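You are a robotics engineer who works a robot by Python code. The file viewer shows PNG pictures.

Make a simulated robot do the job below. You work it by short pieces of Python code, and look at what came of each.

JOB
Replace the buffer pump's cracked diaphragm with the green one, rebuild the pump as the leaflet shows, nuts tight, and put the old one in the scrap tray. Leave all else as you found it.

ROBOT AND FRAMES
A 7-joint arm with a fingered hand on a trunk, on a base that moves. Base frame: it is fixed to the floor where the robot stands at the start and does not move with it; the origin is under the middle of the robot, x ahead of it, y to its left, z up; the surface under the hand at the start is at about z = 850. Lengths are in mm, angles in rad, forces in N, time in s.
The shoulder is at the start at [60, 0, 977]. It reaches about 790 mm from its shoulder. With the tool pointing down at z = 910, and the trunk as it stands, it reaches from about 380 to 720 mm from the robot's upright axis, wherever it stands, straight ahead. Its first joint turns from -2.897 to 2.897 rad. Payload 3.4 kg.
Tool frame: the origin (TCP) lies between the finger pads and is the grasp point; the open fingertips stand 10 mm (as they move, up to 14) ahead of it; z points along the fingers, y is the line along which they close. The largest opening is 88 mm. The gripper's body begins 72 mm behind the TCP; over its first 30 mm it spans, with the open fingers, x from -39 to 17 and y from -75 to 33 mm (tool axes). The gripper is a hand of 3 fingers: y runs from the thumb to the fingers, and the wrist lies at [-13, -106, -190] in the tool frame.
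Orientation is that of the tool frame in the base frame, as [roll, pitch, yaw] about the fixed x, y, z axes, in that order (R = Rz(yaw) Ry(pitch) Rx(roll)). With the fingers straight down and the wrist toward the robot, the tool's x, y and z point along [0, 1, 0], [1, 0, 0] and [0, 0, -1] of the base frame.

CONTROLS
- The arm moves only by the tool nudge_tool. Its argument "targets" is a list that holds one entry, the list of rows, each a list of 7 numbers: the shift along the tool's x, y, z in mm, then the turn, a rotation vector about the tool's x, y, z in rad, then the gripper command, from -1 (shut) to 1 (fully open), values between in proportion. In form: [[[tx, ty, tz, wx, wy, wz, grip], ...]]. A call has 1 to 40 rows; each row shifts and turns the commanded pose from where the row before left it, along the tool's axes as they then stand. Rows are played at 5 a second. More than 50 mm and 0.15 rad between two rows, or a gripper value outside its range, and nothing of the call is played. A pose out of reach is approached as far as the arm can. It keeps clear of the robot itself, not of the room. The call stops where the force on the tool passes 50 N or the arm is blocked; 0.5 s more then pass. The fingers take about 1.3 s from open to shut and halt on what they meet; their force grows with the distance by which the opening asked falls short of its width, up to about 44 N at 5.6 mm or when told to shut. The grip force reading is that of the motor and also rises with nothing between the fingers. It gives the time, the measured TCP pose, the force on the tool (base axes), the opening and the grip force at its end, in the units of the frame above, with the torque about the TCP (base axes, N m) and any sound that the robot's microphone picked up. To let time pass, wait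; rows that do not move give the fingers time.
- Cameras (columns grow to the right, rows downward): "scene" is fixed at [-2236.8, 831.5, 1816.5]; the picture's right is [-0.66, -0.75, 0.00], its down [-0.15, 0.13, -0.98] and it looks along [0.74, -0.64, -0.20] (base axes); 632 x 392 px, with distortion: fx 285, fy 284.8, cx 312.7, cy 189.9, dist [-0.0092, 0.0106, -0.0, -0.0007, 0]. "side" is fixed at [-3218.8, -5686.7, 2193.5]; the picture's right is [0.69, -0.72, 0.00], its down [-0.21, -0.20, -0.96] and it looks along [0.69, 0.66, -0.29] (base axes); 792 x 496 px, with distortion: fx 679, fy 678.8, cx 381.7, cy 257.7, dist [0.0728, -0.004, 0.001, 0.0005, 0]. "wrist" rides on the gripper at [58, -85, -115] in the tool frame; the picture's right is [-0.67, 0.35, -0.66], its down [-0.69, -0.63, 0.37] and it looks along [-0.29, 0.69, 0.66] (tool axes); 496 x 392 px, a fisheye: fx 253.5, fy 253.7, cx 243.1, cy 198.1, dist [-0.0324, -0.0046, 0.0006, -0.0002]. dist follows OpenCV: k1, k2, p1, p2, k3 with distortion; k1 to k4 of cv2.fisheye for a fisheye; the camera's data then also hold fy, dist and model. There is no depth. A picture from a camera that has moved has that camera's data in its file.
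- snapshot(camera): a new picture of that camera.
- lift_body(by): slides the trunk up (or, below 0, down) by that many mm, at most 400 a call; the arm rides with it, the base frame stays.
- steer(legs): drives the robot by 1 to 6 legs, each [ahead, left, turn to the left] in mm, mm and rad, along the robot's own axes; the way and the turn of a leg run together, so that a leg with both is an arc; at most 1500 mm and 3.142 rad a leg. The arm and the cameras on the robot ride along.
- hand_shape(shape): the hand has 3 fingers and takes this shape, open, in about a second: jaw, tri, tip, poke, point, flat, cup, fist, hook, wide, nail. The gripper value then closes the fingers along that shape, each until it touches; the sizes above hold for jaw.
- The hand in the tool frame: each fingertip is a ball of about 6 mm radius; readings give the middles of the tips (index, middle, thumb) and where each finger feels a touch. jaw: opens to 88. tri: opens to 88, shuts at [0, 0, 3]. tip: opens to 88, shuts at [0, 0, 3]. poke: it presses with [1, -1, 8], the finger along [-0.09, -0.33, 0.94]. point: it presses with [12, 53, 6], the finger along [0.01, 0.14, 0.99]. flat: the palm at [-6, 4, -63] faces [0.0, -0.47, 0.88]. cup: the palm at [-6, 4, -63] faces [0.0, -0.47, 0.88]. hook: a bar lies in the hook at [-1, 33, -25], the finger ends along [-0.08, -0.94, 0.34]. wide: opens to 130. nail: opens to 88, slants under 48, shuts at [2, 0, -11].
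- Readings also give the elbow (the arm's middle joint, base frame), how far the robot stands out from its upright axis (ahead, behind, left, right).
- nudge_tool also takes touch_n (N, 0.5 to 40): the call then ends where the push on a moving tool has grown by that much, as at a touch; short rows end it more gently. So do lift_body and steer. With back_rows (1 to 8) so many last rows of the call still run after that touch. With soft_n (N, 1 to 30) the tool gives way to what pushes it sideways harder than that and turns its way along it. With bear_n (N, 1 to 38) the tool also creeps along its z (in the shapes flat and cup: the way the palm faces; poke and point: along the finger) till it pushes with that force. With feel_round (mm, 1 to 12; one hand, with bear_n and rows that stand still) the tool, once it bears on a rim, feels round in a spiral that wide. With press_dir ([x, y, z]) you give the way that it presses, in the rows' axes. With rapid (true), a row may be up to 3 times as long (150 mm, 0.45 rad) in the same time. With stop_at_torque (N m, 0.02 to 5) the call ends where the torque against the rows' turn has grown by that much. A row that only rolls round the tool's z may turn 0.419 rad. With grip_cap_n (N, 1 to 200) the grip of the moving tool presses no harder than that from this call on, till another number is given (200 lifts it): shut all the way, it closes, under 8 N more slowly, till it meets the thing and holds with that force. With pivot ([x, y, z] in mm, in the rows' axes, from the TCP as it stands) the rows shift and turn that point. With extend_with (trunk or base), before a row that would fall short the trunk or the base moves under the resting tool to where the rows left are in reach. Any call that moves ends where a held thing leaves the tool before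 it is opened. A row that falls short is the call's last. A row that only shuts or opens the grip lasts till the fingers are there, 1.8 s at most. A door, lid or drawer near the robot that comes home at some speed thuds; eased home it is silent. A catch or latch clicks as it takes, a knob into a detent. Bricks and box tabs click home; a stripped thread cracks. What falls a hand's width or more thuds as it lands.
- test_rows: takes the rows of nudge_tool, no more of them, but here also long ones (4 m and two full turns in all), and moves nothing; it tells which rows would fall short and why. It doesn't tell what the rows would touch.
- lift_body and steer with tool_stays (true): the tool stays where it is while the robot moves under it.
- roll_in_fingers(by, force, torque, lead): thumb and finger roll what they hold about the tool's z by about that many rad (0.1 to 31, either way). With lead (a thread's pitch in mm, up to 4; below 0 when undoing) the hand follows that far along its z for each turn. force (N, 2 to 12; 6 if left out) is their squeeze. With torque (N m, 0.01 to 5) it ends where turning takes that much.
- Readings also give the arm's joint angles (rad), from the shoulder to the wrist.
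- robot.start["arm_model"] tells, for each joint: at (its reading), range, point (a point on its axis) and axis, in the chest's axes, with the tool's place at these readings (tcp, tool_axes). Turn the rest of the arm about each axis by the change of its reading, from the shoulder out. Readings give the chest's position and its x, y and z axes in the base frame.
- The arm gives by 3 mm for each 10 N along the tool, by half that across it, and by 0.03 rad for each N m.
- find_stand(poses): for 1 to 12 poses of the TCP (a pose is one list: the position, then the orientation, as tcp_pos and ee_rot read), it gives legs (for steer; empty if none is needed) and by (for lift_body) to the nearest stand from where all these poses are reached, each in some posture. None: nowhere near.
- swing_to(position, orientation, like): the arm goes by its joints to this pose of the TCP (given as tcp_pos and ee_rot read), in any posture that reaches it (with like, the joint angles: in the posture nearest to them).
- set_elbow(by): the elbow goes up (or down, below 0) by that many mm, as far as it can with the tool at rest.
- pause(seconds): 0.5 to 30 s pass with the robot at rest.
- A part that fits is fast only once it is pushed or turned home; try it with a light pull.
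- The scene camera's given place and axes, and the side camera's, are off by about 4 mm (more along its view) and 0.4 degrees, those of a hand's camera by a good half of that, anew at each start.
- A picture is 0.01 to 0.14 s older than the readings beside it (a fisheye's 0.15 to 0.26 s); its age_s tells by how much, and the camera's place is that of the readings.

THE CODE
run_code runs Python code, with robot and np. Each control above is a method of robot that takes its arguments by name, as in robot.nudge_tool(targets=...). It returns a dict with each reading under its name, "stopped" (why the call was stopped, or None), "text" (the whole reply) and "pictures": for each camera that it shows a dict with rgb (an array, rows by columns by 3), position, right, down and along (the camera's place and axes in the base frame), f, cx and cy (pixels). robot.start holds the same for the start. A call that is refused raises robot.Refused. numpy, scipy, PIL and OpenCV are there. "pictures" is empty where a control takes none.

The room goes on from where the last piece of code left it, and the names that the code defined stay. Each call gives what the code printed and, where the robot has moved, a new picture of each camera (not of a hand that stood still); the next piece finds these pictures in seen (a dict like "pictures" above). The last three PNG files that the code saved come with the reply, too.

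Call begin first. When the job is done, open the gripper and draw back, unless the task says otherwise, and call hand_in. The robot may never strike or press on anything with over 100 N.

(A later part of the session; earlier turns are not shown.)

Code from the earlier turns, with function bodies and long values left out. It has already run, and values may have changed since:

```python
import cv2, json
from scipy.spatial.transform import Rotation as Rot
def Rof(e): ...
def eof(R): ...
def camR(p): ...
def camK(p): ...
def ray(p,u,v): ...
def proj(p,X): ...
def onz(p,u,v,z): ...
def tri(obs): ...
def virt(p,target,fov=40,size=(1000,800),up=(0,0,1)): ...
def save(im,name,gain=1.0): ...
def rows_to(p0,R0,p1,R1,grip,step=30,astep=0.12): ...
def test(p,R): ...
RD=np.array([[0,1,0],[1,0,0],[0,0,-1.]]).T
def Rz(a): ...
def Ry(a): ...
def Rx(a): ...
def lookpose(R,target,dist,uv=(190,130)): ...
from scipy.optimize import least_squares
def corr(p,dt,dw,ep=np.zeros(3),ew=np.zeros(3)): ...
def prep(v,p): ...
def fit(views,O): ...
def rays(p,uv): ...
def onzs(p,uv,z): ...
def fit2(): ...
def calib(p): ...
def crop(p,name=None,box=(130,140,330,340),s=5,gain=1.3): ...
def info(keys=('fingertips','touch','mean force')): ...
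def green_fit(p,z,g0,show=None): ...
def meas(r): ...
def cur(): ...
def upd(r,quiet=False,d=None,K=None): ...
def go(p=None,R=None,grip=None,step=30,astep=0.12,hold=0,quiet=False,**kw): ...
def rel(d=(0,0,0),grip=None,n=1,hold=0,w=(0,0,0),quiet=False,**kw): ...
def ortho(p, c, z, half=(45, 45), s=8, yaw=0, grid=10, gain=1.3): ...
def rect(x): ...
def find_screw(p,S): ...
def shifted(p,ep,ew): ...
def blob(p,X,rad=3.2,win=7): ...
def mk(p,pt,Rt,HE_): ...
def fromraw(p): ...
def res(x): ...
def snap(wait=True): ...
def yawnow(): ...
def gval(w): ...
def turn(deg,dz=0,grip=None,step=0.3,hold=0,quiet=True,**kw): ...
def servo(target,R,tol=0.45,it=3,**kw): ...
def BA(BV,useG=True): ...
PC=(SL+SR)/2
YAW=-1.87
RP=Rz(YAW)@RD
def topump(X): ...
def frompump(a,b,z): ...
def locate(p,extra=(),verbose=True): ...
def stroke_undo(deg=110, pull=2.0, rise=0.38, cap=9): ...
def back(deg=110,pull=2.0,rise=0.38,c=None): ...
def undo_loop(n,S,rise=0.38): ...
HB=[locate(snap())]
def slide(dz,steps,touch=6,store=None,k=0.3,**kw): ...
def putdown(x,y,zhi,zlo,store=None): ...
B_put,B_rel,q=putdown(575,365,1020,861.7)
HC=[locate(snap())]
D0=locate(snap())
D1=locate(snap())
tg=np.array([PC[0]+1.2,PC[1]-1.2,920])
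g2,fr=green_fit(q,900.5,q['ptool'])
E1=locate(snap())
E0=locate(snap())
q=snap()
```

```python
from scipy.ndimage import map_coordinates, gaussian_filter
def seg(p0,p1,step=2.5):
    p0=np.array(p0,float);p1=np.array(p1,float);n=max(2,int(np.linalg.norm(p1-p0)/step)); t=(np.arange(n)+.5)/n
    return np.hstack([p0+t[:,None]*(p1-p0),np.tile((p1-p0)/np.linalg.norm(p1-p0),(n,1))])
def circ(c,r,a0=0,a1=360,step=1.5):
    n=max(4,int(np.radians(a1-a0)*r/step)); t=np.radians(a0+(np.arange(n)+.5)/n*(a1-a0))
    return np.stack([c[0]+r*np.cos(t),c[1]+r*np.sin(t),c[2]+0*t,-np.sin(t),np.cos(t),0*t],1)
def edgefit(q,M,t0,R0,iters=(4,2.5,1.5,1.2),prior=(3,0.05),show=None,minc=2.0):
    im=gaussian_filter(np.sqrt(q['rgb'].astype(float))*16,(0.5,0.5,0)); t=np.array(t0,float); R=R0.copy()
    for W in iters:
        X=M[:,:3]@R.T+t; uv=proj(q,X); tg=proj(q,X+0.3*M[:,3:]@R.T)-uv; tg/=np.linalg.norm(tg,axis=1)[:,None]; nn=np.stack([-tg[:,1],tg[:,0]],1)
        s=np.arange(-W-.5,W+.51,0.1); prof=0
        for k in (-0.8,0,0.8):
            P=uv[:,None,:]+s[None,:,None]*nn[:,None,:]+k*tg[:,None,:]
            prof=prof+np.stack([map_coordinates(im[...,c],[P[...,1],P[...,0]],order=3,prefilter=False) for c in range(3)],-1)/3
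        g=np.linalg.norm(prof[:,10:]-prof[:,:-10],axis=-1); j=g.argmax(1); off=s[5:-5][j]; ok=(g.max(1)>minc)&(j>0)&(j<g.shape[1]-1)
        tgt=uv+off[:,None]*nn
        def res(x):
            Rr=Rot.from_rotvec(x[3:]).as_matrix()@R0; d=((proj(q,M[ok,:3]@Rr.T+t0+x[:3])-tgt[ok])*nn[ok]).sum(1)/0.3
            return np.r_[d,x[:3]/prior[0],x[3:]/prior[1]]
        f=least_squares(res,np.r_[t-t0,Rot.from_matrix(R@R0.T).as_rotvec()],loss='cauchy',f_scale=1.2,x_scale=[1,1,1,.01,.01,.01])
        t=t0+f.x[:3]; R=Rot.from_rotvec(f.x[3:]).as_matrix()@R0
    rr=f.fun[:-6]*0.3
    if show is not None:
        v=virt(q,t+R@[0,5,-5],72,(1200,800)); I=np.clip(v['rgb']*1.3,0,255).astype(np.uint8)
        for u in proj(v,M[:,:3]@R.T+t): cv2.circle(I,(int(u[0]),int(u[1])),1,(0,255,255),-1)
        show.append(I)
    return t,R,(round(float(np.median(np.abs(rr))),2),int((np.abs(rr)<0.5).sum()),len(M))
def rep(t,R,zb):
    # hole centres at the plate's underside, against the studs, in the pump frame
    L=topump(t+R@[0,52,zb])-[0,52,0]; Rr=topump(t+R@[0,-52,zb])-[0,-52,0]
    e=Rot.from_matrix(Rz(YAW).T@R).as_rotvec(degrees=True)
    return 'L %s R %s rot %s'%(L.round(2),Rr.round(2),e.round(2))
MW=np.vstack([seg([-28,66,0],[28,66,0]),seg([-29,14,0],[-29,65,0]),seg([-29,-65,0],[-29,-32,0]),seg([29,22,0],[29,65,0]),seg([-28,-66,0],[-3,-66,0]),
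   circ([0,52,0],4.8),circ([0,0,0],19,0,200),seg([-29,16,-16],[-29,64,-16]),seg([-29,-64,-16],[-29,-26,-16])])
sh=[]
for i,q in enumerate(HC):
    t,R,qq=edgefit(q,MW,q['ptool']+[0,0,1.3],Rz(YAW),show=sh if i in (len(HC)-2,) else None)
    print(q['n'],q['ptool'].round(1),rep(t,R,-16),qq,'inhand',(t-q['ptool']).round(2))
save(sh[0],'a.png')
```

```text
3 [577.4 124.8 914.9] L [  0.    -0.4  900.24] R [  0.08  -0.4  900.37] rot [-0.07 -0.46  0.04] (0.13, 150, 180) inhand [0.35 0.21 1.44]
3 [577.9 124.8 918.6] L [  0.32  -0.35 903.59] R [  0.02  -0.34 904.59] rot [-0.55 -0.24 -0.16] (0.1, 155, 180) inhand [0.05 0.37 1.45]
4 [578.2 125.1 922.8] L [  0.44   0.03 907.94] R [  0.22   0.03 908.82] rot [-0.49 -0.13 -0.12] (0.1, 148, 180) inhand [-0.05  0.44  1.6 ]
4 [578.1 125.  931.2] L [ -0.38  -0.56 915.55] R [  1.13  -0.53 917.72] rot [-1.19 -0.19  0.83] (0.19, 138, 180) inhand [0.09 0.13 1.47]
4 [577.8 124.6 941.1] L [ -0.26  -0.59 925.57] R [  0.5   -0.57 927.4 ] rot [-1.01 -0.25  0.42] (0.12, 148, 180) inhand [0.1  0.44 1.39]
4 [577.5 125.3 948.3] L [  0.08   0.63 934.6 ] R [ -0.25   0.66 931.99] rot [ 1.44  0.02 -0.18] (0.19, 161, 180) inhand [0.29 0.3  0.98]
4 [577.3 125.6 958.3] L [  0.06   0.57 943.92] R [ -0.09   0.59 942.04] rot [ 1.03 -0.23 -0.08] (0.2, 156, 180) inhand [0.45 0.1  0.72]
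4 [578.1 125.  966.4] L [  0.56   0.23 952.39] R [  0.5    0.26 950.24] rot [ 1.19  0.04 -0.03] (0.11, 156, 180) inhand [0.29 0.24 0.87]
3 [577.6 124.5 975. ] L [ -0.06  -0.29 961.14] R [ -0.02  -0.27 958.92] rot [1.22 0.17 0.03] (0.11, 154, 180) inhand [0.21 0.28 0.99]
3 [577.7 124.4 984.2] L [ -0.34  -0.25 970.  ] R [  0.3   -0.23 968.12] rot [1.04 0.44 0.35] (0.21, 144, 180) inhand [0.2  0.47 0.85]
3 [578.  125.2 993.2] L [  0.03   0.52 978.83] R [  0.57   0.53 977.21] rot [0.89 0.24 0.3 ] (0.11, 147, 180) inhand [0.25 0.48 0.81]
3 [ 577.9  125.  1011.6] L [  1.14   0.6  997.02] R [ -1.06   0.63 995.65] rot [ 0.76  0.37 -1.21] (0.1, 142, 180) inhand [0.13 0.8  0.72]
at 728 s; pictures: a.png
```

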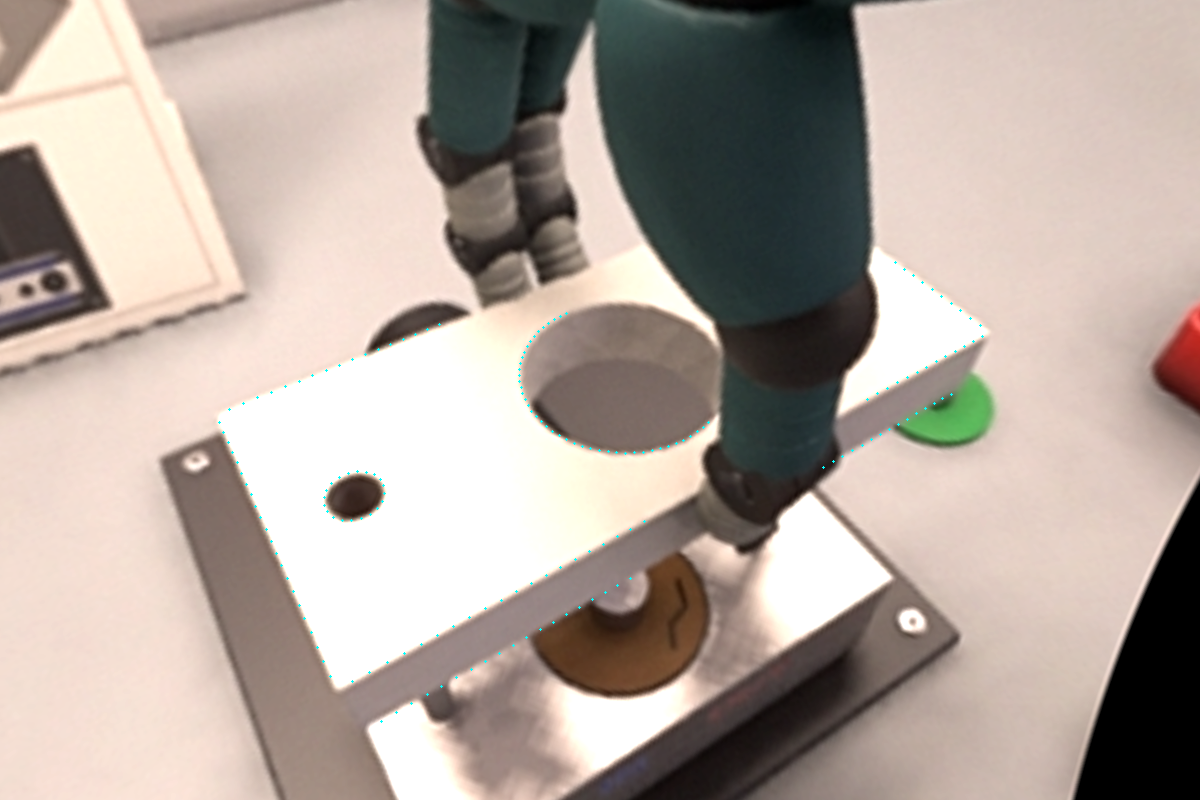

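```python
def pick(M,c,ztop,ztcp,cap,yaw0=YAW):
    R0=Rz(yaw0)
    go([c[0],c[1],ztcp+14],R0@RD,step=8,hold=1); q=snap()
    t,R,qq=edgefit(q,M,[c[0],c[1],ztop],R0,iters=(6,4,2.5,1.5,1.2)); yw=Rot.from_matrix(R).as_rotvec(degrees=True)[2]; print('plate',t.round(2),Rot.from_matrix(R).as_rotvec(degrees=True).round(2),qq)
    go([t[0],t[1],ztcp],Rz(yw)@RD,step=4,hold=1,touch_n=4)
    for i in range(3):
        q=snap(); t,R,qq=edgefit(q,M,[t[0],t[1],ztop],Rz(yw)); e=t+[0,0,ztcp-ztop]-q['ptool']; print('err',e.round(2),qq)
        if np.abs(e).max()<0.7: break
        rel(e,hold=1,quiet=True)
    info()
    rel(grip=-1,hold=4,grip_cap_n=cap); info()
    q=snap(); t,R,qq=edgefit(q,M,t,R); print('inhand',(t-q['ptool']).round(2),Rot.from_matrix(R).as_rotvec(degrees=True).round(2),qq)
    rel([0,0,20],n=5,hold=3)
    q=snap(); t,R,qq=edgefit(q,M,t+[0,0,20],R); print('inhand',(t-q['ptool']).round(2),Rot.from_matrix(R).as_rotvec(degrees=True).round(2),qq)
    IH['t']=q['Rtool'].T@(t-q['ptool']); IH['R']=q['Rtool'].T@R
IH={}
def see(M,zb,show=None,v=True):
    q=locate(snap(),verbose=False)
    t,R,qq=edgefit(q,M,q['ptool']+q['Rtool']@IH['t'],q['Rtool']@IH['R'],show=show)
    IH['t']=q['Rtool'].T@(t-q['ptool']); IH['R']=q['Rtool'].T@R
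    if v: print('n',q['n'],'tool',q['ptool'].round(1),rep(t,R,zb),qq)
    return q,t,R
pick(MW,[464.8,255.9],866,865,12)
go([465,255,1015],RP,step=15)
go([PC[0],PC[1],1012],RP,step=12,hold=2)
sh=[];q,t,R=see(MW,-16,sh); save(sh[0],'a.png')
```

```text
est [465.1 256.  879.3] meas [465.7 256.4 880.1] rotdeg [ 0.29  0.14 -1.59] F [-0.6, 0.2, 0.7] T [0.01, -0.01, 0.04] w 76.1 ff 0.1 
plate [465.04 255.62 865.93] [-0.31 -0.24 -1.84] (0.1, 163, 180)
est [465.3 255.2 865.3] meas [465.8 254.3 866. ] rotdeg [ 0.29  0.14 -2.05] F [0.5, 0.1, -0.3] T [-0.02, 0.01, 0.03] w 76.1 ff 0.1 
err [0.   0.61 0.04] (0.11, 163, 180)
    fingertips: [[7.0, 44.2, 4.2], [-7.7, 43.7, 3.7], [0.0, -44.3, 2.0]]
est [465.4 255.  865.5] meas [465.8 254.4 865.9] rotdeg [ 0.29  0.14 -2.05] F [-0.11, -0.34, 0.33] T [-0.03, 0.02, -0.01] w 54.1 ff 12.2 
    mean force: [-0.11, -0.34, 0.33]
    fingertips: [[6.9, 32.2, 3.6], [-7.0, 33.5, 3.1], [-0.2, -32.6, 3.1]]
    touch: [[7.1, 29.7, 3.9], [-7.0, 30.2, 2.8], [-0.2, -27.1, 2.7]]
inhand [0.88 0.89 1.18] [-0.18 -0.25 -1.97] (0.11, 159, 180)
est [465.4 255.  885.2] meas [465.3 255.2 884.4] rotdeg [ 0.29  0.14 -2.05] F [0.17, -0.37, -1.4] T [0.02, -0.01, 0.0] w 55.0 ff 11.7 
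inhand [0.91 1.26 0.75] [ 0.05 -0.27 -2.62] (0.1, 163, 180)
est [ 464.6  256.3 1014. ] meas [ 464.2  257.3 1013.1] rotdeg [-0.17 -0.15 -2.11] F [0.0, -0.3, -1.8] T [0.01, 0.02, 0.02] w 54.1 ff 12.2 
est [ 578.2  124.8 1013.1] meas [ 578.4  124.3 1014. ] rotdeg [-0.17 -0.2  -1.59] F [0.48, -0.01, -1.14] T [0.04, 0.01, -0.04] w 53.3 ff 12.0 
n 3 tool [ 578.7  125.1 1012.1] L [  1.56   0.71 996.32] R [  1.94   0.72 997.69] rot [-0.75 -0.23  0.21] (0.12, 143, 180)
at 743 s; pictures: scene, wrist, side, a.png
```

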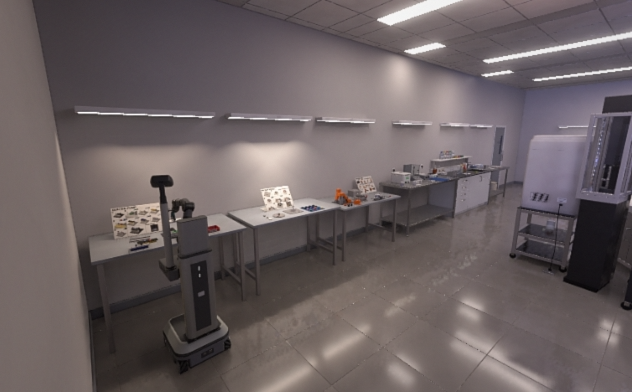

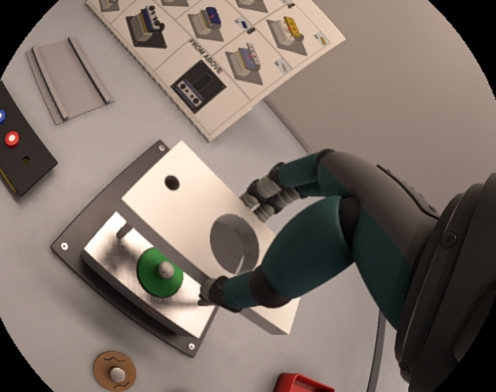

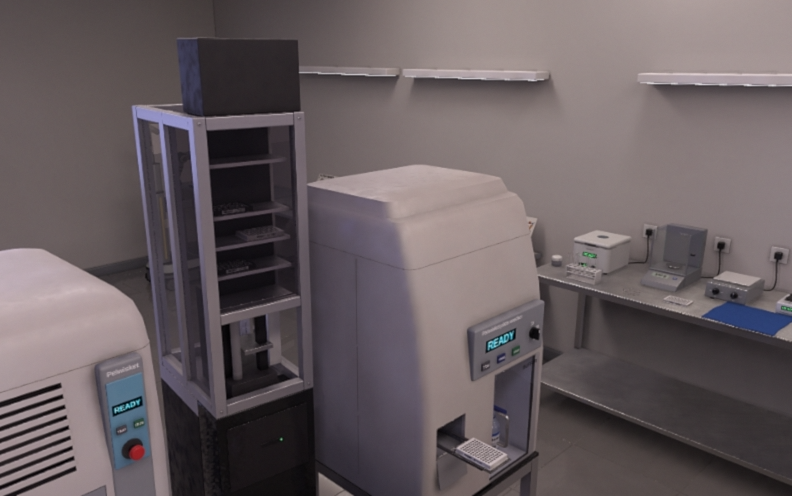

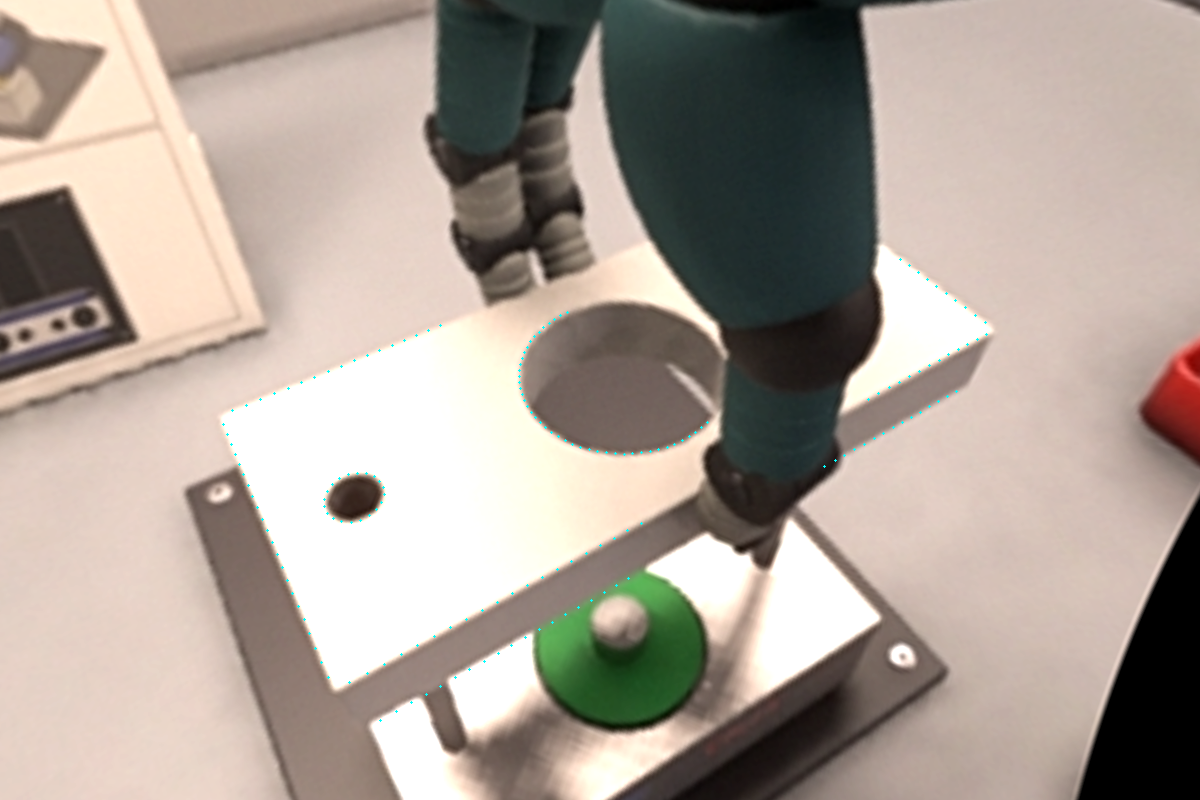

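```python
def align(M,zb,zgoal,bias=(0.1,0),tol=0.45,it=6,tilt_tol=1.0):
    for i in range(it):
        q,t,R=see(M,zb)
        L=topump(t+R@[0,52,zb])-[0,52,0]; Rr=topump(t+R@[0,-52,zb])-[0,-52,0]
        L[:2]-=bias; Rr[:2]-=bias
        e=Rot.from_matrix(Rz(YAW).T@R).as_rotvec(degrees=True)
        zl=min(L[2],Rr[2])
        if max(np.hypot(*L[:2]),np.hypot(*Rr[:2]))<tol and abs(zl-zgoal)<1.5 and np.abs(e[:2]).max()<tilt_tol: return True
        if i==it-1: break
        w=-e*np.array([abs(e[0])>tilt_tol*0.8,abs(e[1])>tilt_tol*0.8,abs(e[2])>0.25]); w=Rz(YAW)@np.radians(w)
        Rn=Rot.from_rotvec(w).as_matrix(); c=t+R@[0,0,zb]; cn=q['ptool']+Rn@(c-q['ptool'])
        d=frompump(bias[0],bias[1],zgoal+0.3)-cn
        if abs(d[2])<1.2: d[2]=0
        if i>0: d[:2]*=0.8
        rel(d,w=w,n=max(1,int(abs(d[2])/4)),hold=1,quiet=True)
    return False
ok=align(MW,-16,979.5); print(ok)
if ok:
    r=rel([0,0,-10],n=8,hold=3,touch_n=2.5)
    q,t,R=see(MW,-16)
```

```text
n 3 tool [ 578.7  125.1 1012.2] L [  1.5    0.68 996.38] R [  1.88   0.69 997.74] rot [-0.75 -0.23  0.21] (0.11, 141, 180)
n 3 tool [577.3 124.3 994.9] L [ -0.18  -0.32 979.26] R [  0.87  -0.3  980.65] rot [-0.76 -0.4   0.58] (0.14, 149, 180)
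n 3 tool [576.9 124.6 995.2] L [ -0.17  -0.09 979.52] R [  0.15  -0.08 980.93] rot [-0.78 -0.43  0.18] (0.19, 147, 180)
True
est [577.4 124.5 985.3] meas [578.6 124.9 986. ] rotdeg [-0.18 -0.2  -2.05] F [-0.36, 0.17, -1.26] T [0.0, 0.03, -0.02] w 53.1 ff 12.0 
n 3 tool [576.9 124.9 985.5] L [ -0.21   0.32 969.98] R [  0.1    0.32 971.27] rot [-0.71 -0.4   0.17] (0.19, 147, 180)
at 749 s; pictures: scene, wrist, side
```

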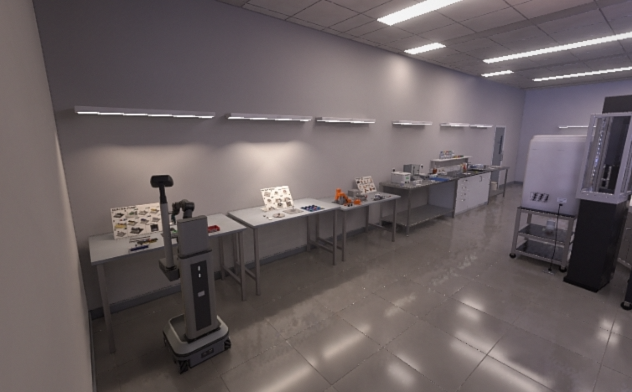

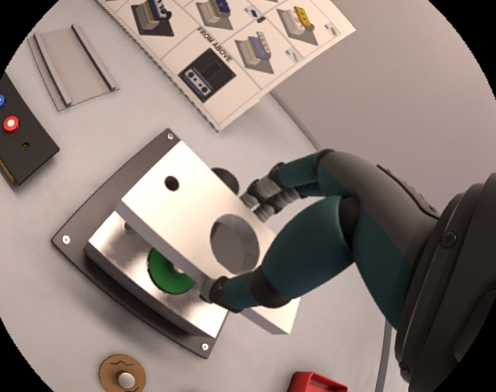

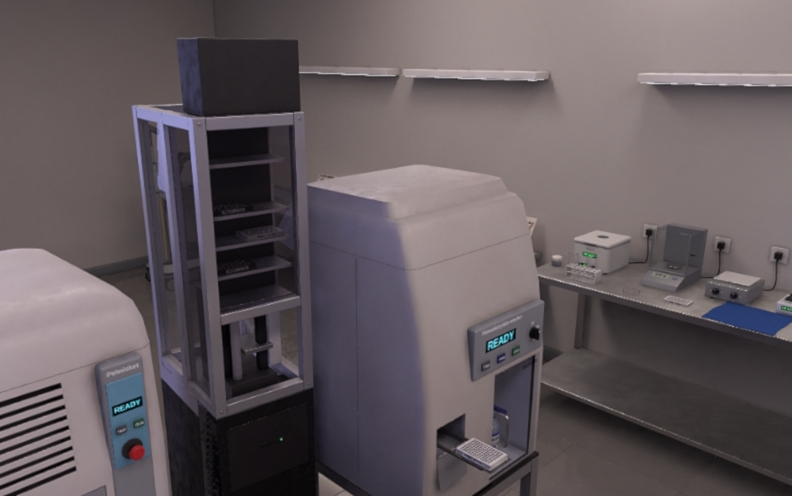

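```python
def lower(M,zb,zend,step=9,bias=(0.1,0),touch=4):
    for i in range(14):
        q,t,R=see(M,zb)
        c=t+R@[0,0,zb]; rem=c[2]-zend
        if rem<3.0: return True
        e=frompump(bias[0],bias[1],0)[:2]-c[:2]; e=np.where(np.abs(e)>0.35,0.6*e,0)
        dz=min(step,rem-2)
        r=rel([e[0],e[1],-dz],n=max(2,int(dz/2)),hold=3,touch_n=touch,quiet=True); print('   F',r.get('mean force',r['wrist_force']),r['stopped'] or '')
        if r['stopped']: return False
def seat(fmax=3,n=8):
    for i in range(n):
        r=rel([0,0,-0.9],hold=3)
        if r['mean force'][2]>fmax: break
    info(('touch',))
ok=lower(MW,-16,900.3)
if ok:
    seat(2); sh=[]; q,t,R=see(MW,-16,sh); save(sh[0],'a.png')
```

```text
n 3 tool [576.9 124.9 985.5] L [ -0.18   0.29 969.91] R [  0.12   0.3  971.22] rot [-0.72 -0.36  0.17] (0.2, 145, 180)
   F [0.8, -0.41, -1.35] 
n 3 tool [577.2 124.2 976.8] L [  0.71  -0.32 960.64] R [ -0.35  -0.28 963.32] rot [-1.48 -0.62 -0.57] (0.12, 153, 180)
   F [0.82, -0.44, -1.15] 
n 3 tool [576.6 124.6 968.5] L [ -0.31  -0.51 951.1 ] R [ -0.2   -0.38 956.36] rot [-2.9  -0.55  0.07] (0.11, 153, 180)
   F [-0.23, -0.13, -1.57] 
n 4 tool [576.9 124.7 959.2] L [ -0.09  -0.45 941.76] R [ -0.03  -0.32 947.05] rot [-2.91 -0.63  0.05] (0.12, 151, 180)
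   F [0.18, -0.69, -1.23] 
n 4 tool [577.  125.  950.1] L [  0.05  -0.33 932.48] R [  0.07  -0.17 938.14] rot [-3.12 -0.76  0.03] (0.1, 161, 180)
   F [1.04, -1.36, -0.71] 
n 4 tool [576.8 125.  942. ] L [ -0.27  -0.84 923.41] R [ -0.15  -0.52 931.5 ] rot [-4.46 -0.6   0.09] (0.11, 153, 180)
   F [1.01, -1.01, -0.42] 
n 4 tool [576.7 125.1 932.9] L [ -0.21  -0.97 914.36] R [ -0.08  -0.67 922.37] rot [-4.42 -0.57  0.1 ] (0.12, 142, 180)
   F [-0.01, -1.89, 0.51] 
n 4 tool [576.9 125.5 924.6] L [ -0.03  -0.99 906.04] R [ -0.09  -0.66 914.27] rot [-4.54 -0.57 -0.01] (0.11, 159, 180)
   F [-0.62, -3.32, -0.01] 
n 4 tool [577.3 126.1 916.1] L [  0.35   0.32 900.7 ] R [  0.38   0.33 902.28] rot [-0.87 -0.61  0.02] (0.11, 151, 180)
est [577.4 126.4 915.8] meas [577.7 126.5 915.9] rotdeg [-0.23 -0.14 -2.22] F [-0.86, -3.13, 0.41] T [0.04, 0.02, -0.01] w 52.0 ff 12.3 
est [577.3 126.4 914.9] meas [577.2 126.2 914.8] rotdeg [-0.23 -0.2  -2.11] F [0.23, -2.21, 0.65] T [0.03, 0.04, 0.0] w 51.9 ff 12.1 
est [577.3 126.3 914.2] meas [577.3 126.3 914.6] rotdeg [-0.23 -0.26 -2.11] F [-0.57, -2.74, 2.53] T [-0.01, 0.01, -0.01] w 51.9 ff 12.1 
    touch: [[6.6, 28.9, 2.5], [-7.7, 29.4, 3.3], [-0.3, -28.0, 2.4]]
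n 4 tool [577.7 126.4 914.6] L [  0.54   0.48 900.2 ] R [  1.12   0.48 900.39] rot [-0.1  -0.65  0.32] (0.16, 152, 180)
at 769 s; pictures: scene, wrist, side, a.png
```

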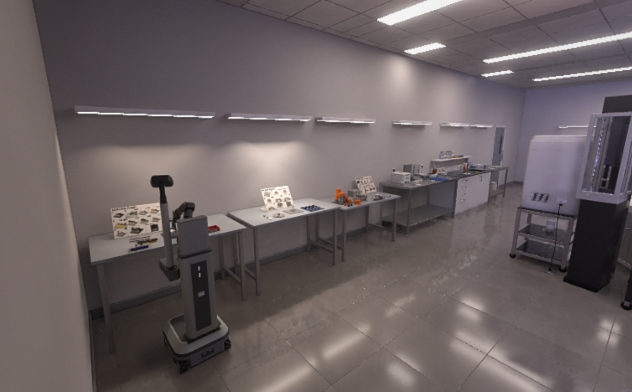

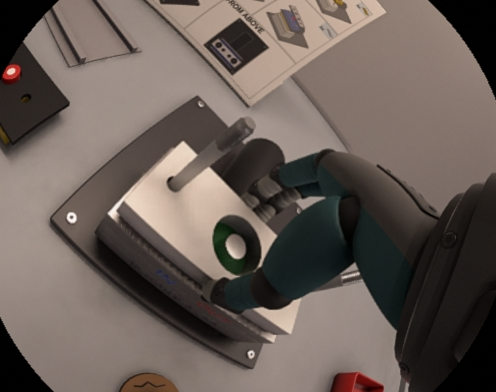

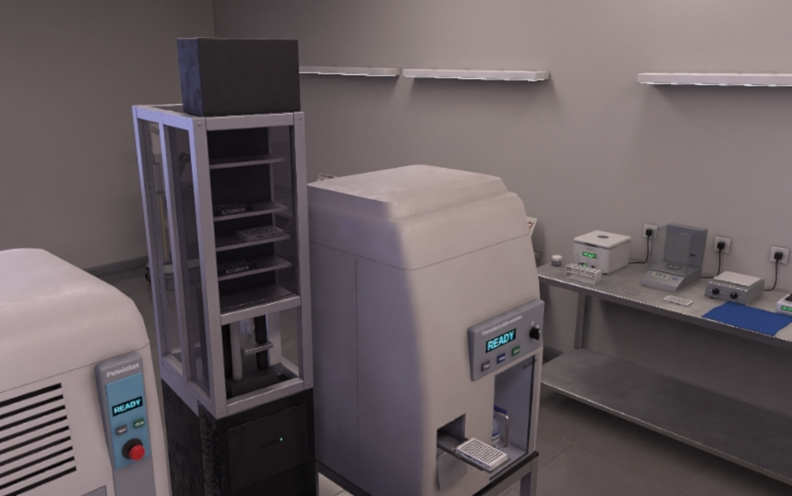

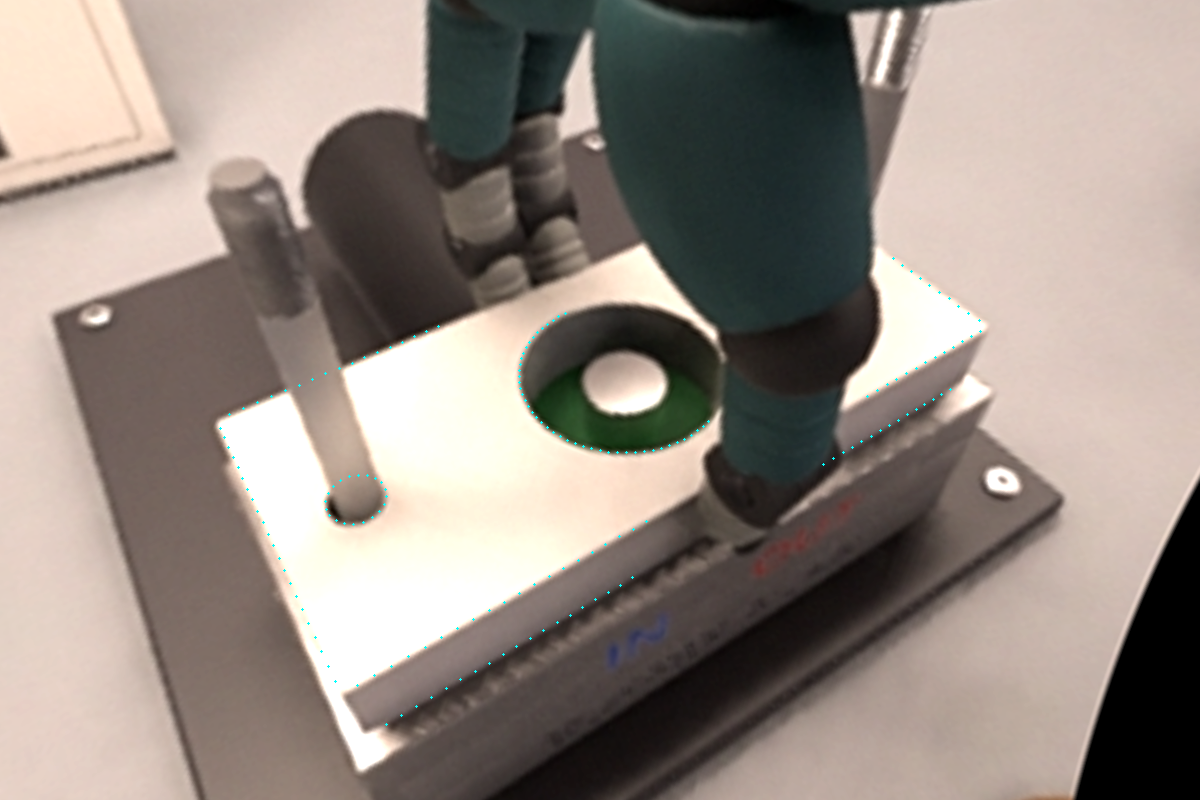

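```python
rel([-0.3,-0.7,0.9],hold=1)
rel(grip=gval(70),hold=1); info()
rel([0,0,30],n=5,quiet=True)
go([PC[0],PC[1],1005],RP,grip=gval(76),step=15,hold=1); q=locate(snap())
t,R,qq=edgefit(q,MW,frompump(0,0,916.3),Rz(YAW)); print(rep(t,R,-16),qq)
# gasket alone (top face z=0) and yellow plate (top z=0)
MG=np.vstack([seg([-28,80,0],[28,80,0]),seg([-29,14,0],[-29,79,0]),seg([-29,-79,0],[-29,-32,0]),seg([29,22,0],[29,79,0]),seg([-28,-80,0],[0,-80,0]),circ([0,52,0],4.8)])
sh=[]
for i,q in enumerate(HB+[B_put,B_rel]):
    t,R,qq=edgefit(q,MG,q['ptool']+[0,0,6.5],Rz(YAW),show=sh if i in (len(HB)-1,) else None)
    print(q['ptool'].round(1),rep(t,R,-19),qq,'inhand',(t-q['ptool']).round(2))
save(sh[0],'a.png')
```

```text
est [577.1 125.8 915. ] meas [577.2 126.1 914.9] rotdeg [-0.23 -0.14 -1.99] F [0.2, -2.6, 1.2] T [0.0, 0.03, 0.03] w 52.7 ff 12.1 
est [577.1 126.1 914.9] meas [577.1 126.7 914.5] rotdeg [-0.18 -0.32 -2.17] F [0.29, -0.91, 0.44] T [-0.01, -0.01, -0.01] w 69.5 ff 0.0 
    mean force: [0.29, -0.91, 0.44]
    fingertips: [[7.7, 40.3, 3.4], [-8.2, 40.2, 2.5], [-0.2, -42.5, 2.1]]
est [ 578.4  124.9 1005.5] meas [ 578.9  124.5 1005.9] rotdeg [ 0.06  0.21 -1.54] F [0.2, 0.0, 0.3] T [-0.03, 0.01, -0.01] w 75.4 ff 0.1 
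locate n 4 tool [ 578.55  124.12 1005.4 ] shift [ 0.12 -0.78 -0.1 ] rot mrad [-0.3 -1.6 -1.3] res 1.4
L [  0.31   0.29 900.36] R [  1.24   0.3  900.32] rot [ 0.03 -0.87  0.51] (0.11, 133, 180)
[578.2 126.3 928.1] L [ -0.05  -0.9  916.8 ] R [ -0.11  -0.9  916.63] rot [ 0.1  -1.94 -0.04] (0.19, 90, 119) inhand [-1.13 -1.81  7.61]
[578.3 125.7 936.6] L [ -1.85   1.96 924.16] R [ -1.84   1.97 925.07] rot [-0.5  -0.02  0.  ] (0.1, 94, 119) inhand [-2.19  1.85  7.04]
[577.3 126.1 943.3] L [ -2.79   1.53 931.07] R [ -2.14   1.53 930.68] rot [ 0.21 -0.57  0.36] (0.19, 92, 119) inhand [-2.08  0.87  6.57]
[577.7 126.  950.6] L [ -1.28   0.84 937.18] R [ -1.66   0.84 937.38] rot [-0.11  1.05 -0.21] (0.21, 81, 119) inhand [-0.91  0.33  5.67]
[577.4 126.7 958.6] L [ -0.47   0.56 944.95] R [ -0.34   0.57 944.  ] rot [ 0.52 -2.38  0.06] (0.19, 94, 119) inhand [-0.75 -0.92  4.85]
[577.8 127.  964.1] L [ -0.51   0.43 950.86] R [  0.08   0.45 949.12] rot [ 0.96 -2.01  0.31] (0.17, 100, 119) inhand [-0.84 -1.45  4.84]
[577.7 126.1 972. ] L [  0.93  -0.14 957.97] R [ -0.31  -0.13 956.8 ] rot [ 0.63 -2.25 -0.7 ] (0.12, 93, 119) inhand [-0.33 -1.02  4.4 ]
[578.4 126.4 978.6] L [  0.51  -0.22 965.02] R [ -0.08  -0.2  963.43] rot [ 0.87 -1.89 -0.34] (0.13, 95, 119) inhand [-0.95 -1.46  4.66]
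[577.6 126.3 985.7] L [ -0.84  -0.34 972.96] R [ -0.51  -0.29 970.02] rot [ 1.62 -1.65  0.16] (0.13, 94, 119) inhand [-1.04 -1.72  4.76]
[577.9 126.6 992.5] L [ -0.49  -0.09 979.46] R [ -0.45  -0.07 977.11] rot [ 1.3  -1.62  0.01] (0.11, 89, 119) inhand [-1.06 -1.66  4.78]
[ 578.1  126.4 1007.6] L [ -0.84  -0.53 994.7 ] R [  0.15  -0.5  992.22] rot [ 1.37 -1.44  0.53] (0.1, 96, 119) inhand [-1.07 -1.95  4.83]
[575.1 365.1 864. ] L [-10.31 237.6  849.58] R [-11.36 237.61 849.95] rot [-0.2  -0.1  -0.58] (0.24, 85, 119) inhand [-0.38 -1.78  4.73]
[575.2 364.9 863.9] L [-10.   236.63 849.96] R [-11.42 236.64 850.24] rot [-0.15  0.23 -0.78] (0.28, 91, 119) inhand [-0.29 -2.6   5.2 ]
at 775 s; pictures: scene, wrist, side, a.png
```

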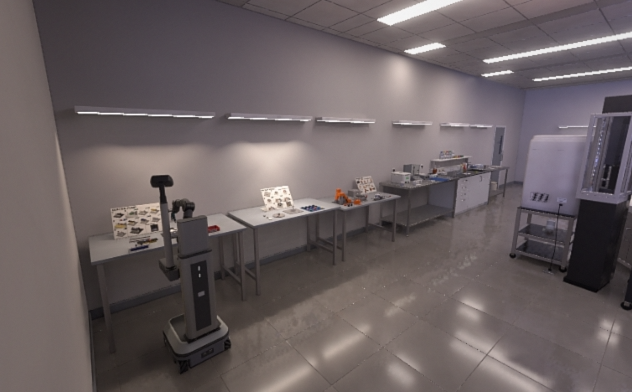

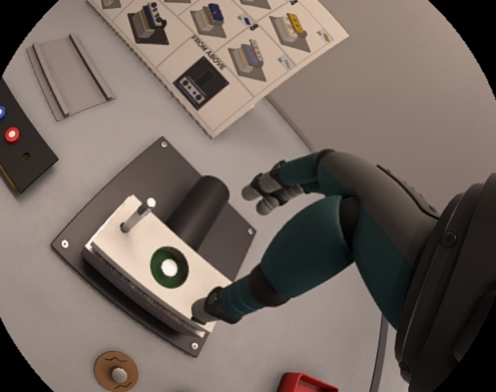

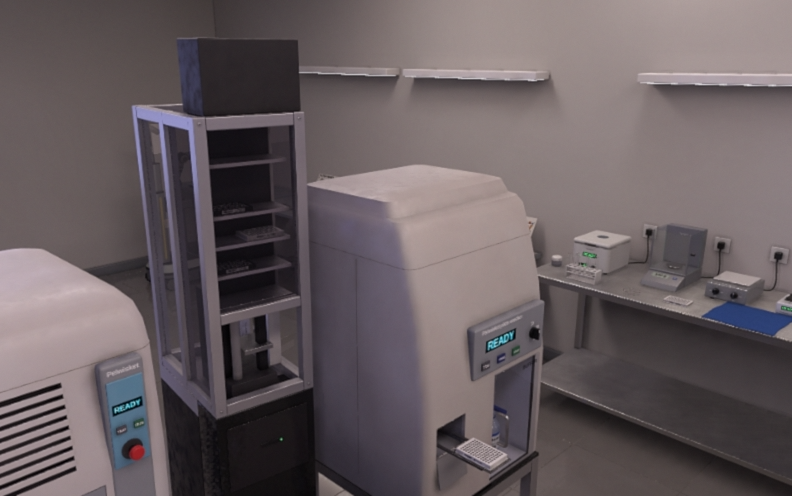

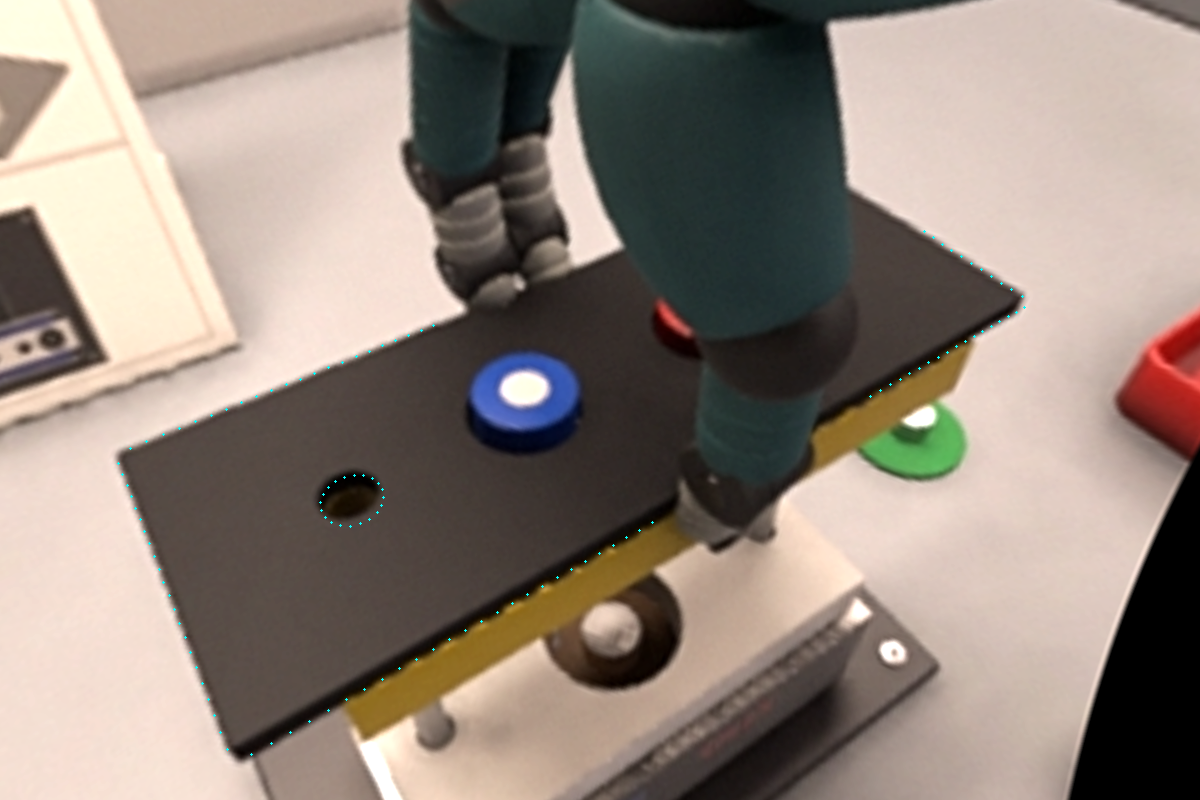

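```python
MG=np.vstack([seg([-28,80,0],[28,80,0]),seg([-29,14,-3],[-29,79,-3]),seg([-29,-79,-3],[-29,-32,-3]),seg([29,22,0],[29,79,0]),seg([-28,-80,0],[0,-80,0]),circ([0,52,0],4.8)])
MYo=np.vstack([seg([-29,16,-19],[-29,64,-19]),seg([-29,-64,-19],[-29,-26,-19]),seg([-29,66,-18],[-29,66,-8],1),seg([-29,-66,-18],[-29,-66,-8],1)])
MB=np.vstack([MG,MYo])
def yrel(q,t,R):
    t2,R2,qq=edgefit(q,MYo,t,R,iters=(2.5,1.5,1.2),prior=(np.array([2,2,.02]),np.array([1e-4,1e-4,.03])))
    return (R.T@(t2+R2@[0,52,-19]-t)-[0,52,-19])[:2].round(2),(R.T@(t2+R2@[0,-52,-19]-t)-[0,-52,-19])[:2].round(2),qq
sh=[]
for i,q in enumerate(HB+[B_put,B_rel]):
    t,R,qq=edgefit(q,MB,q['ptool']+[0,0,6],Rz(YAW),show=sh if i in (len(HB)-1,) else None)
    print(q['ptool'].round(1),rep(t,R,-19),qq,'inhand',(t-q['ptool']).round(2),yrel(q,t,R))
save(sh[0],'a.png')
```

```text
[578.2 126.3 928.1] L [  0.93  -0.84 916.27] R [  1.04  -0.83 916.18] rot [ 0.05 -0.56  0.06] (0.2, 128, 173) inhand [ 0.39 -1.78  7.13] (array([-0.15, -0.26]), array([ 0.27, -0.26]), (0.19, 38, 54))
[578.3 125.7 936.6] L [  1.32  -0.81 921.38] R [  0.92  -0.8  923.08] rot [-0.94 -0.26 -0.22] (0.2, 151, 173) inhand [ 0.61 -0.86  4.65] (array([ 0.16, -0.24]), array([ 0.02, -0.24]), (0.1, 53, 54))
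[577.3 126.1 943.3] L [  0.59   1.69 928.03] R [ -0.37   1.73 930.69] rot [-1.47 -1.09 -0.52] (0.2, 122, 173) inhand [0.35 1.53 5.04] (array([ 0.24, -1.  ]), array([-0.16, -1.  ]), (0.16, 49, 54))
[577.7 126.  950.6] L [  0.23   0.91 935.46] R [  0.08   0.93 937.65] rot [-1.2  -0.5  -0.08] (0.21, 116, 173) inhand [0.22 0.73 4.95] (array([ 0.64, -0.44]), array([-0.13, -0.44]), (0.18, 47, 54))
[577.4 126.7 958.6] L [  0.48   0.58 944.44] R [  0.35   0.59 943.65] rot [ 0.44 -0.83 -0.07] (0.23, 116, 173) inhand [ 0.58 -0.92  4.43] (array([ 0.41, -0.93]), array([-0.07, -0.93]), (0.1, 53, 54))
[577.8 127.  964.1] L [ -0.54   0.43 951.37] R [  0.59   0.47 948.69] rot [1.48 0.27 0.63] (0.17, 129, 173) inhand [ 0.15 -1.64  4.89] (array([ 0.95, -0.41]), array([-0.04, -0.4 ]), (0.1, 50, 54))
[577.7 126.1 972. ] L [  1.44  -0.13 957.86] R [  0.29  -0.11 956.39] rot [ 0.81 -0.35 -0.64] (0.19, 150, 173) inhand [ 0.85 -1.12  4.16] (array([ 0.6 , -0.23]), array([-0.13, -0.23]), (0.1, 50, 54))
[578.4 126.4 978.6] L [  1.09  -0.19 964.86] R [  0.62  -0.17 963.02] rot [ 1.01 -0.06 -0.26] (0.19, 143, 173) inhand [ 0.3  -1.53  4.38] (array([ 0.63, -0.32]), array([-0.07, -0.32]), (0.1, 49, 54))
[577.6 126.3 985.7] L [  0.39  -0.31 972.12] R [  0.38  -0.28 969.68] rot [ 1.34 -0.35 -0.01] (0.2, 134, 173) inhand [ 0.46 -1.66  4.18] (array([ 0.46, -0.63]), array([-0.07, -0.63]), (0.1, 47, 54))
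[577.9 126.6 992.5] L [  0.63  -0.07 978.73] R [  0.38  -0.05 976.78] rot [ 1.07 -0.21 -0.14] (0.2, 137, 173) inhand [ 0.38 -1.61  4.26] (array([ 0.53, -0.33]), array([-0.1 , -0.32]), (0.1, 51, 54))
[ 578.1  126.4 1007.6] L [  0.19  -0.53 994.03] R [  1.06  -0.5  991.88] rot [ 1.18 -0.    0.48] (0.2, 129, 173) inhand [ 0.38 -1.93  4.33] (array([ 0.64, -0.55]), array([-0.01, -0.55]), (0.1, 47, 54))
[575.1 365.1 864. ] L [ -9.96 237.58 849.11] R [-10.11 237.58 850.05] rot [-0.52 -0.78 -0.08] (0.21, 143, 173) inhand [ 0.2  -1.72  4.55] (array([0.45, 0.03]), array([-0.23,  0.03]), (0.1, 51, 54))
[575.2 364.9 863.9] L [ -9.4  236.62 849.22] R [-10.02 236.63 850.4 ] rot [-0.65 -0.82 -0.34] (0.2, 145, 173) inhand [ 0.37 -2.47  4.91] (array([0.25, 0.2 ]), array([-0.13,  0.2 ]), (0.1, 49, 54))
at 775 s; pictures: a.png
```

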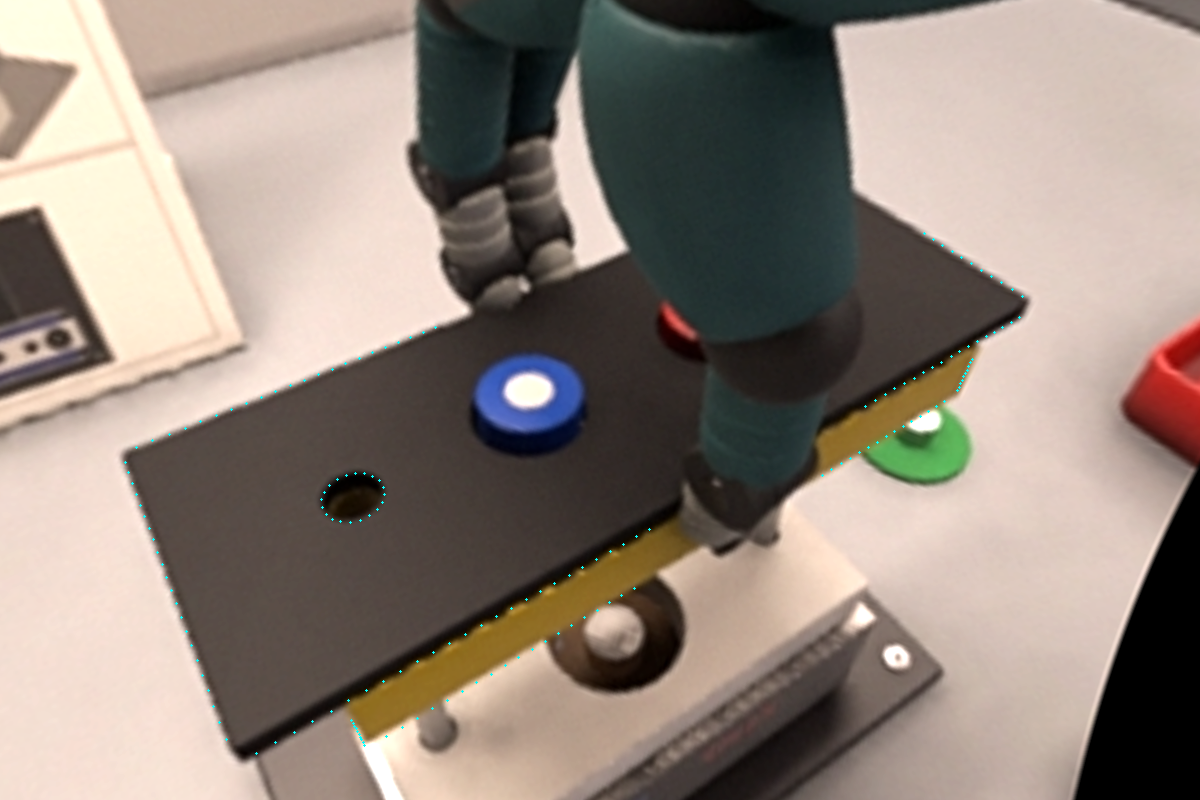

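```python
go([575,363,1005],RP)
go([575,363,900],RP,step=20)
pick(MB,[575.2,363.3],869,864.5,11)
sh=[];q,t,R=see(MB,-19,sh); save(sh[0],'a.png'); print(yrel(q,t,R)); info()
```

```text
est [ 575.9  363.7 1004.7] meas [ 576.6  364.2 1004.4] rotdeg [-0.17  0.32 -2.17] F [0.2, -0.4, -0.2] T [0.01, 0.03, 0.04] w 75.4 ff 0.0 
est [574.7 362.5 899.8] meas [574.4 362.1 899.7] rotdeg [ 0.23 -0.21 -1.65] F [-0.1, 0.2, -0.1] T [0.02, 0.0, 0.02] w 75.4 ff 0.0 
est [575.2 363.5 878.6] meas [575.3 364.  879. ] rotdeg [ 0.17 -0.21 -1.71] F [0.3, 0.2, -0.1] T [-0.03, 0.01, 0.01] w 75.4 ff 0.0 
plate [574.44 363.   869.42] [-0.66 -0.78 -2.15] (0.17, 151, 173)
est [574.6 363.3 864.8] meas [574.9 364.1 865.6] rotdeg [-0.17  0.15 -2.22] F [0.4, -0.4, 0.1] T [-0.01, 0.0, 0.0] w 75.4 ff 0.0 
err [-0.35 -1.06 -0.17] (0.2, 149, 173)
err [ 0.71 -0.07  0.71] (0.2, 150, 173)
err [-0.7   0.62  0.13] (0.2, 149, 173)
    fingertips: [[8.0, 43.5, 3.4], [-8.0, 43.7, 3.6], [-1.0, -44.8, 1.5]]
est [575.4 362.3 865.9] meas [575.8 362.2 866.3] rotdeg [-0.17  0.15 -2.34] F [0.11, 0.11, 0.16] T [-0.02, -0.02, -0.03] w 46.3 ff 11.0 
    mean force: [0.11, 0.11, 0.16]
    fingertips: [[8.6, 28.6, 3.1], [-7.3, 29.0, 3.0], [0.7, -30.0, 2.0]]
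    touch: [[8.3, 28.1, 3.1], [-6.4, 27.6, 4.8], [0.0, -28.9, 1.9]]
inhand [-0.39  0.17  5.03] [-0.11 -0.27 -1.23] (0.19, 135, 173)
est [575.4 362.5 885.6] meas [575.3 362.9 884.9] rotdeg [-0.17  0.15 -2.34] F [-0.19, 0.08, -2.06] T [-0.03, -0.01, 0.02] w 46.2 ff 11.7 
inhand [-0.54  0.6   4.66] [-0.28 -0.97 -2.05] (0.19, 138, 173)
n 1 tool [575.4 362.7 885.3] L [-10.26 237.59 870.65] R [-10.66 237.59 871.15] rot [-0.28 -1.02 -0.21] (0.17, 136, 173)
(array([0.19, 0.94]), array([-0.33,  0.94]), (0.1, 53, 54))
    mean force: [-0.19, 0.08, -2.06]
    fingertips: [[8.6, 28.6, 3.1], [-7.3, 29.0, 3.0], [0.3, -31.1, 2.7]]
    touch: [[8.8, 28.0, 2.9], [-6.0, 28.0, 5.0], [-0.1, -28.9, 3.0]]
at 789 s; pictures: scene, wrist, side, a.png
```

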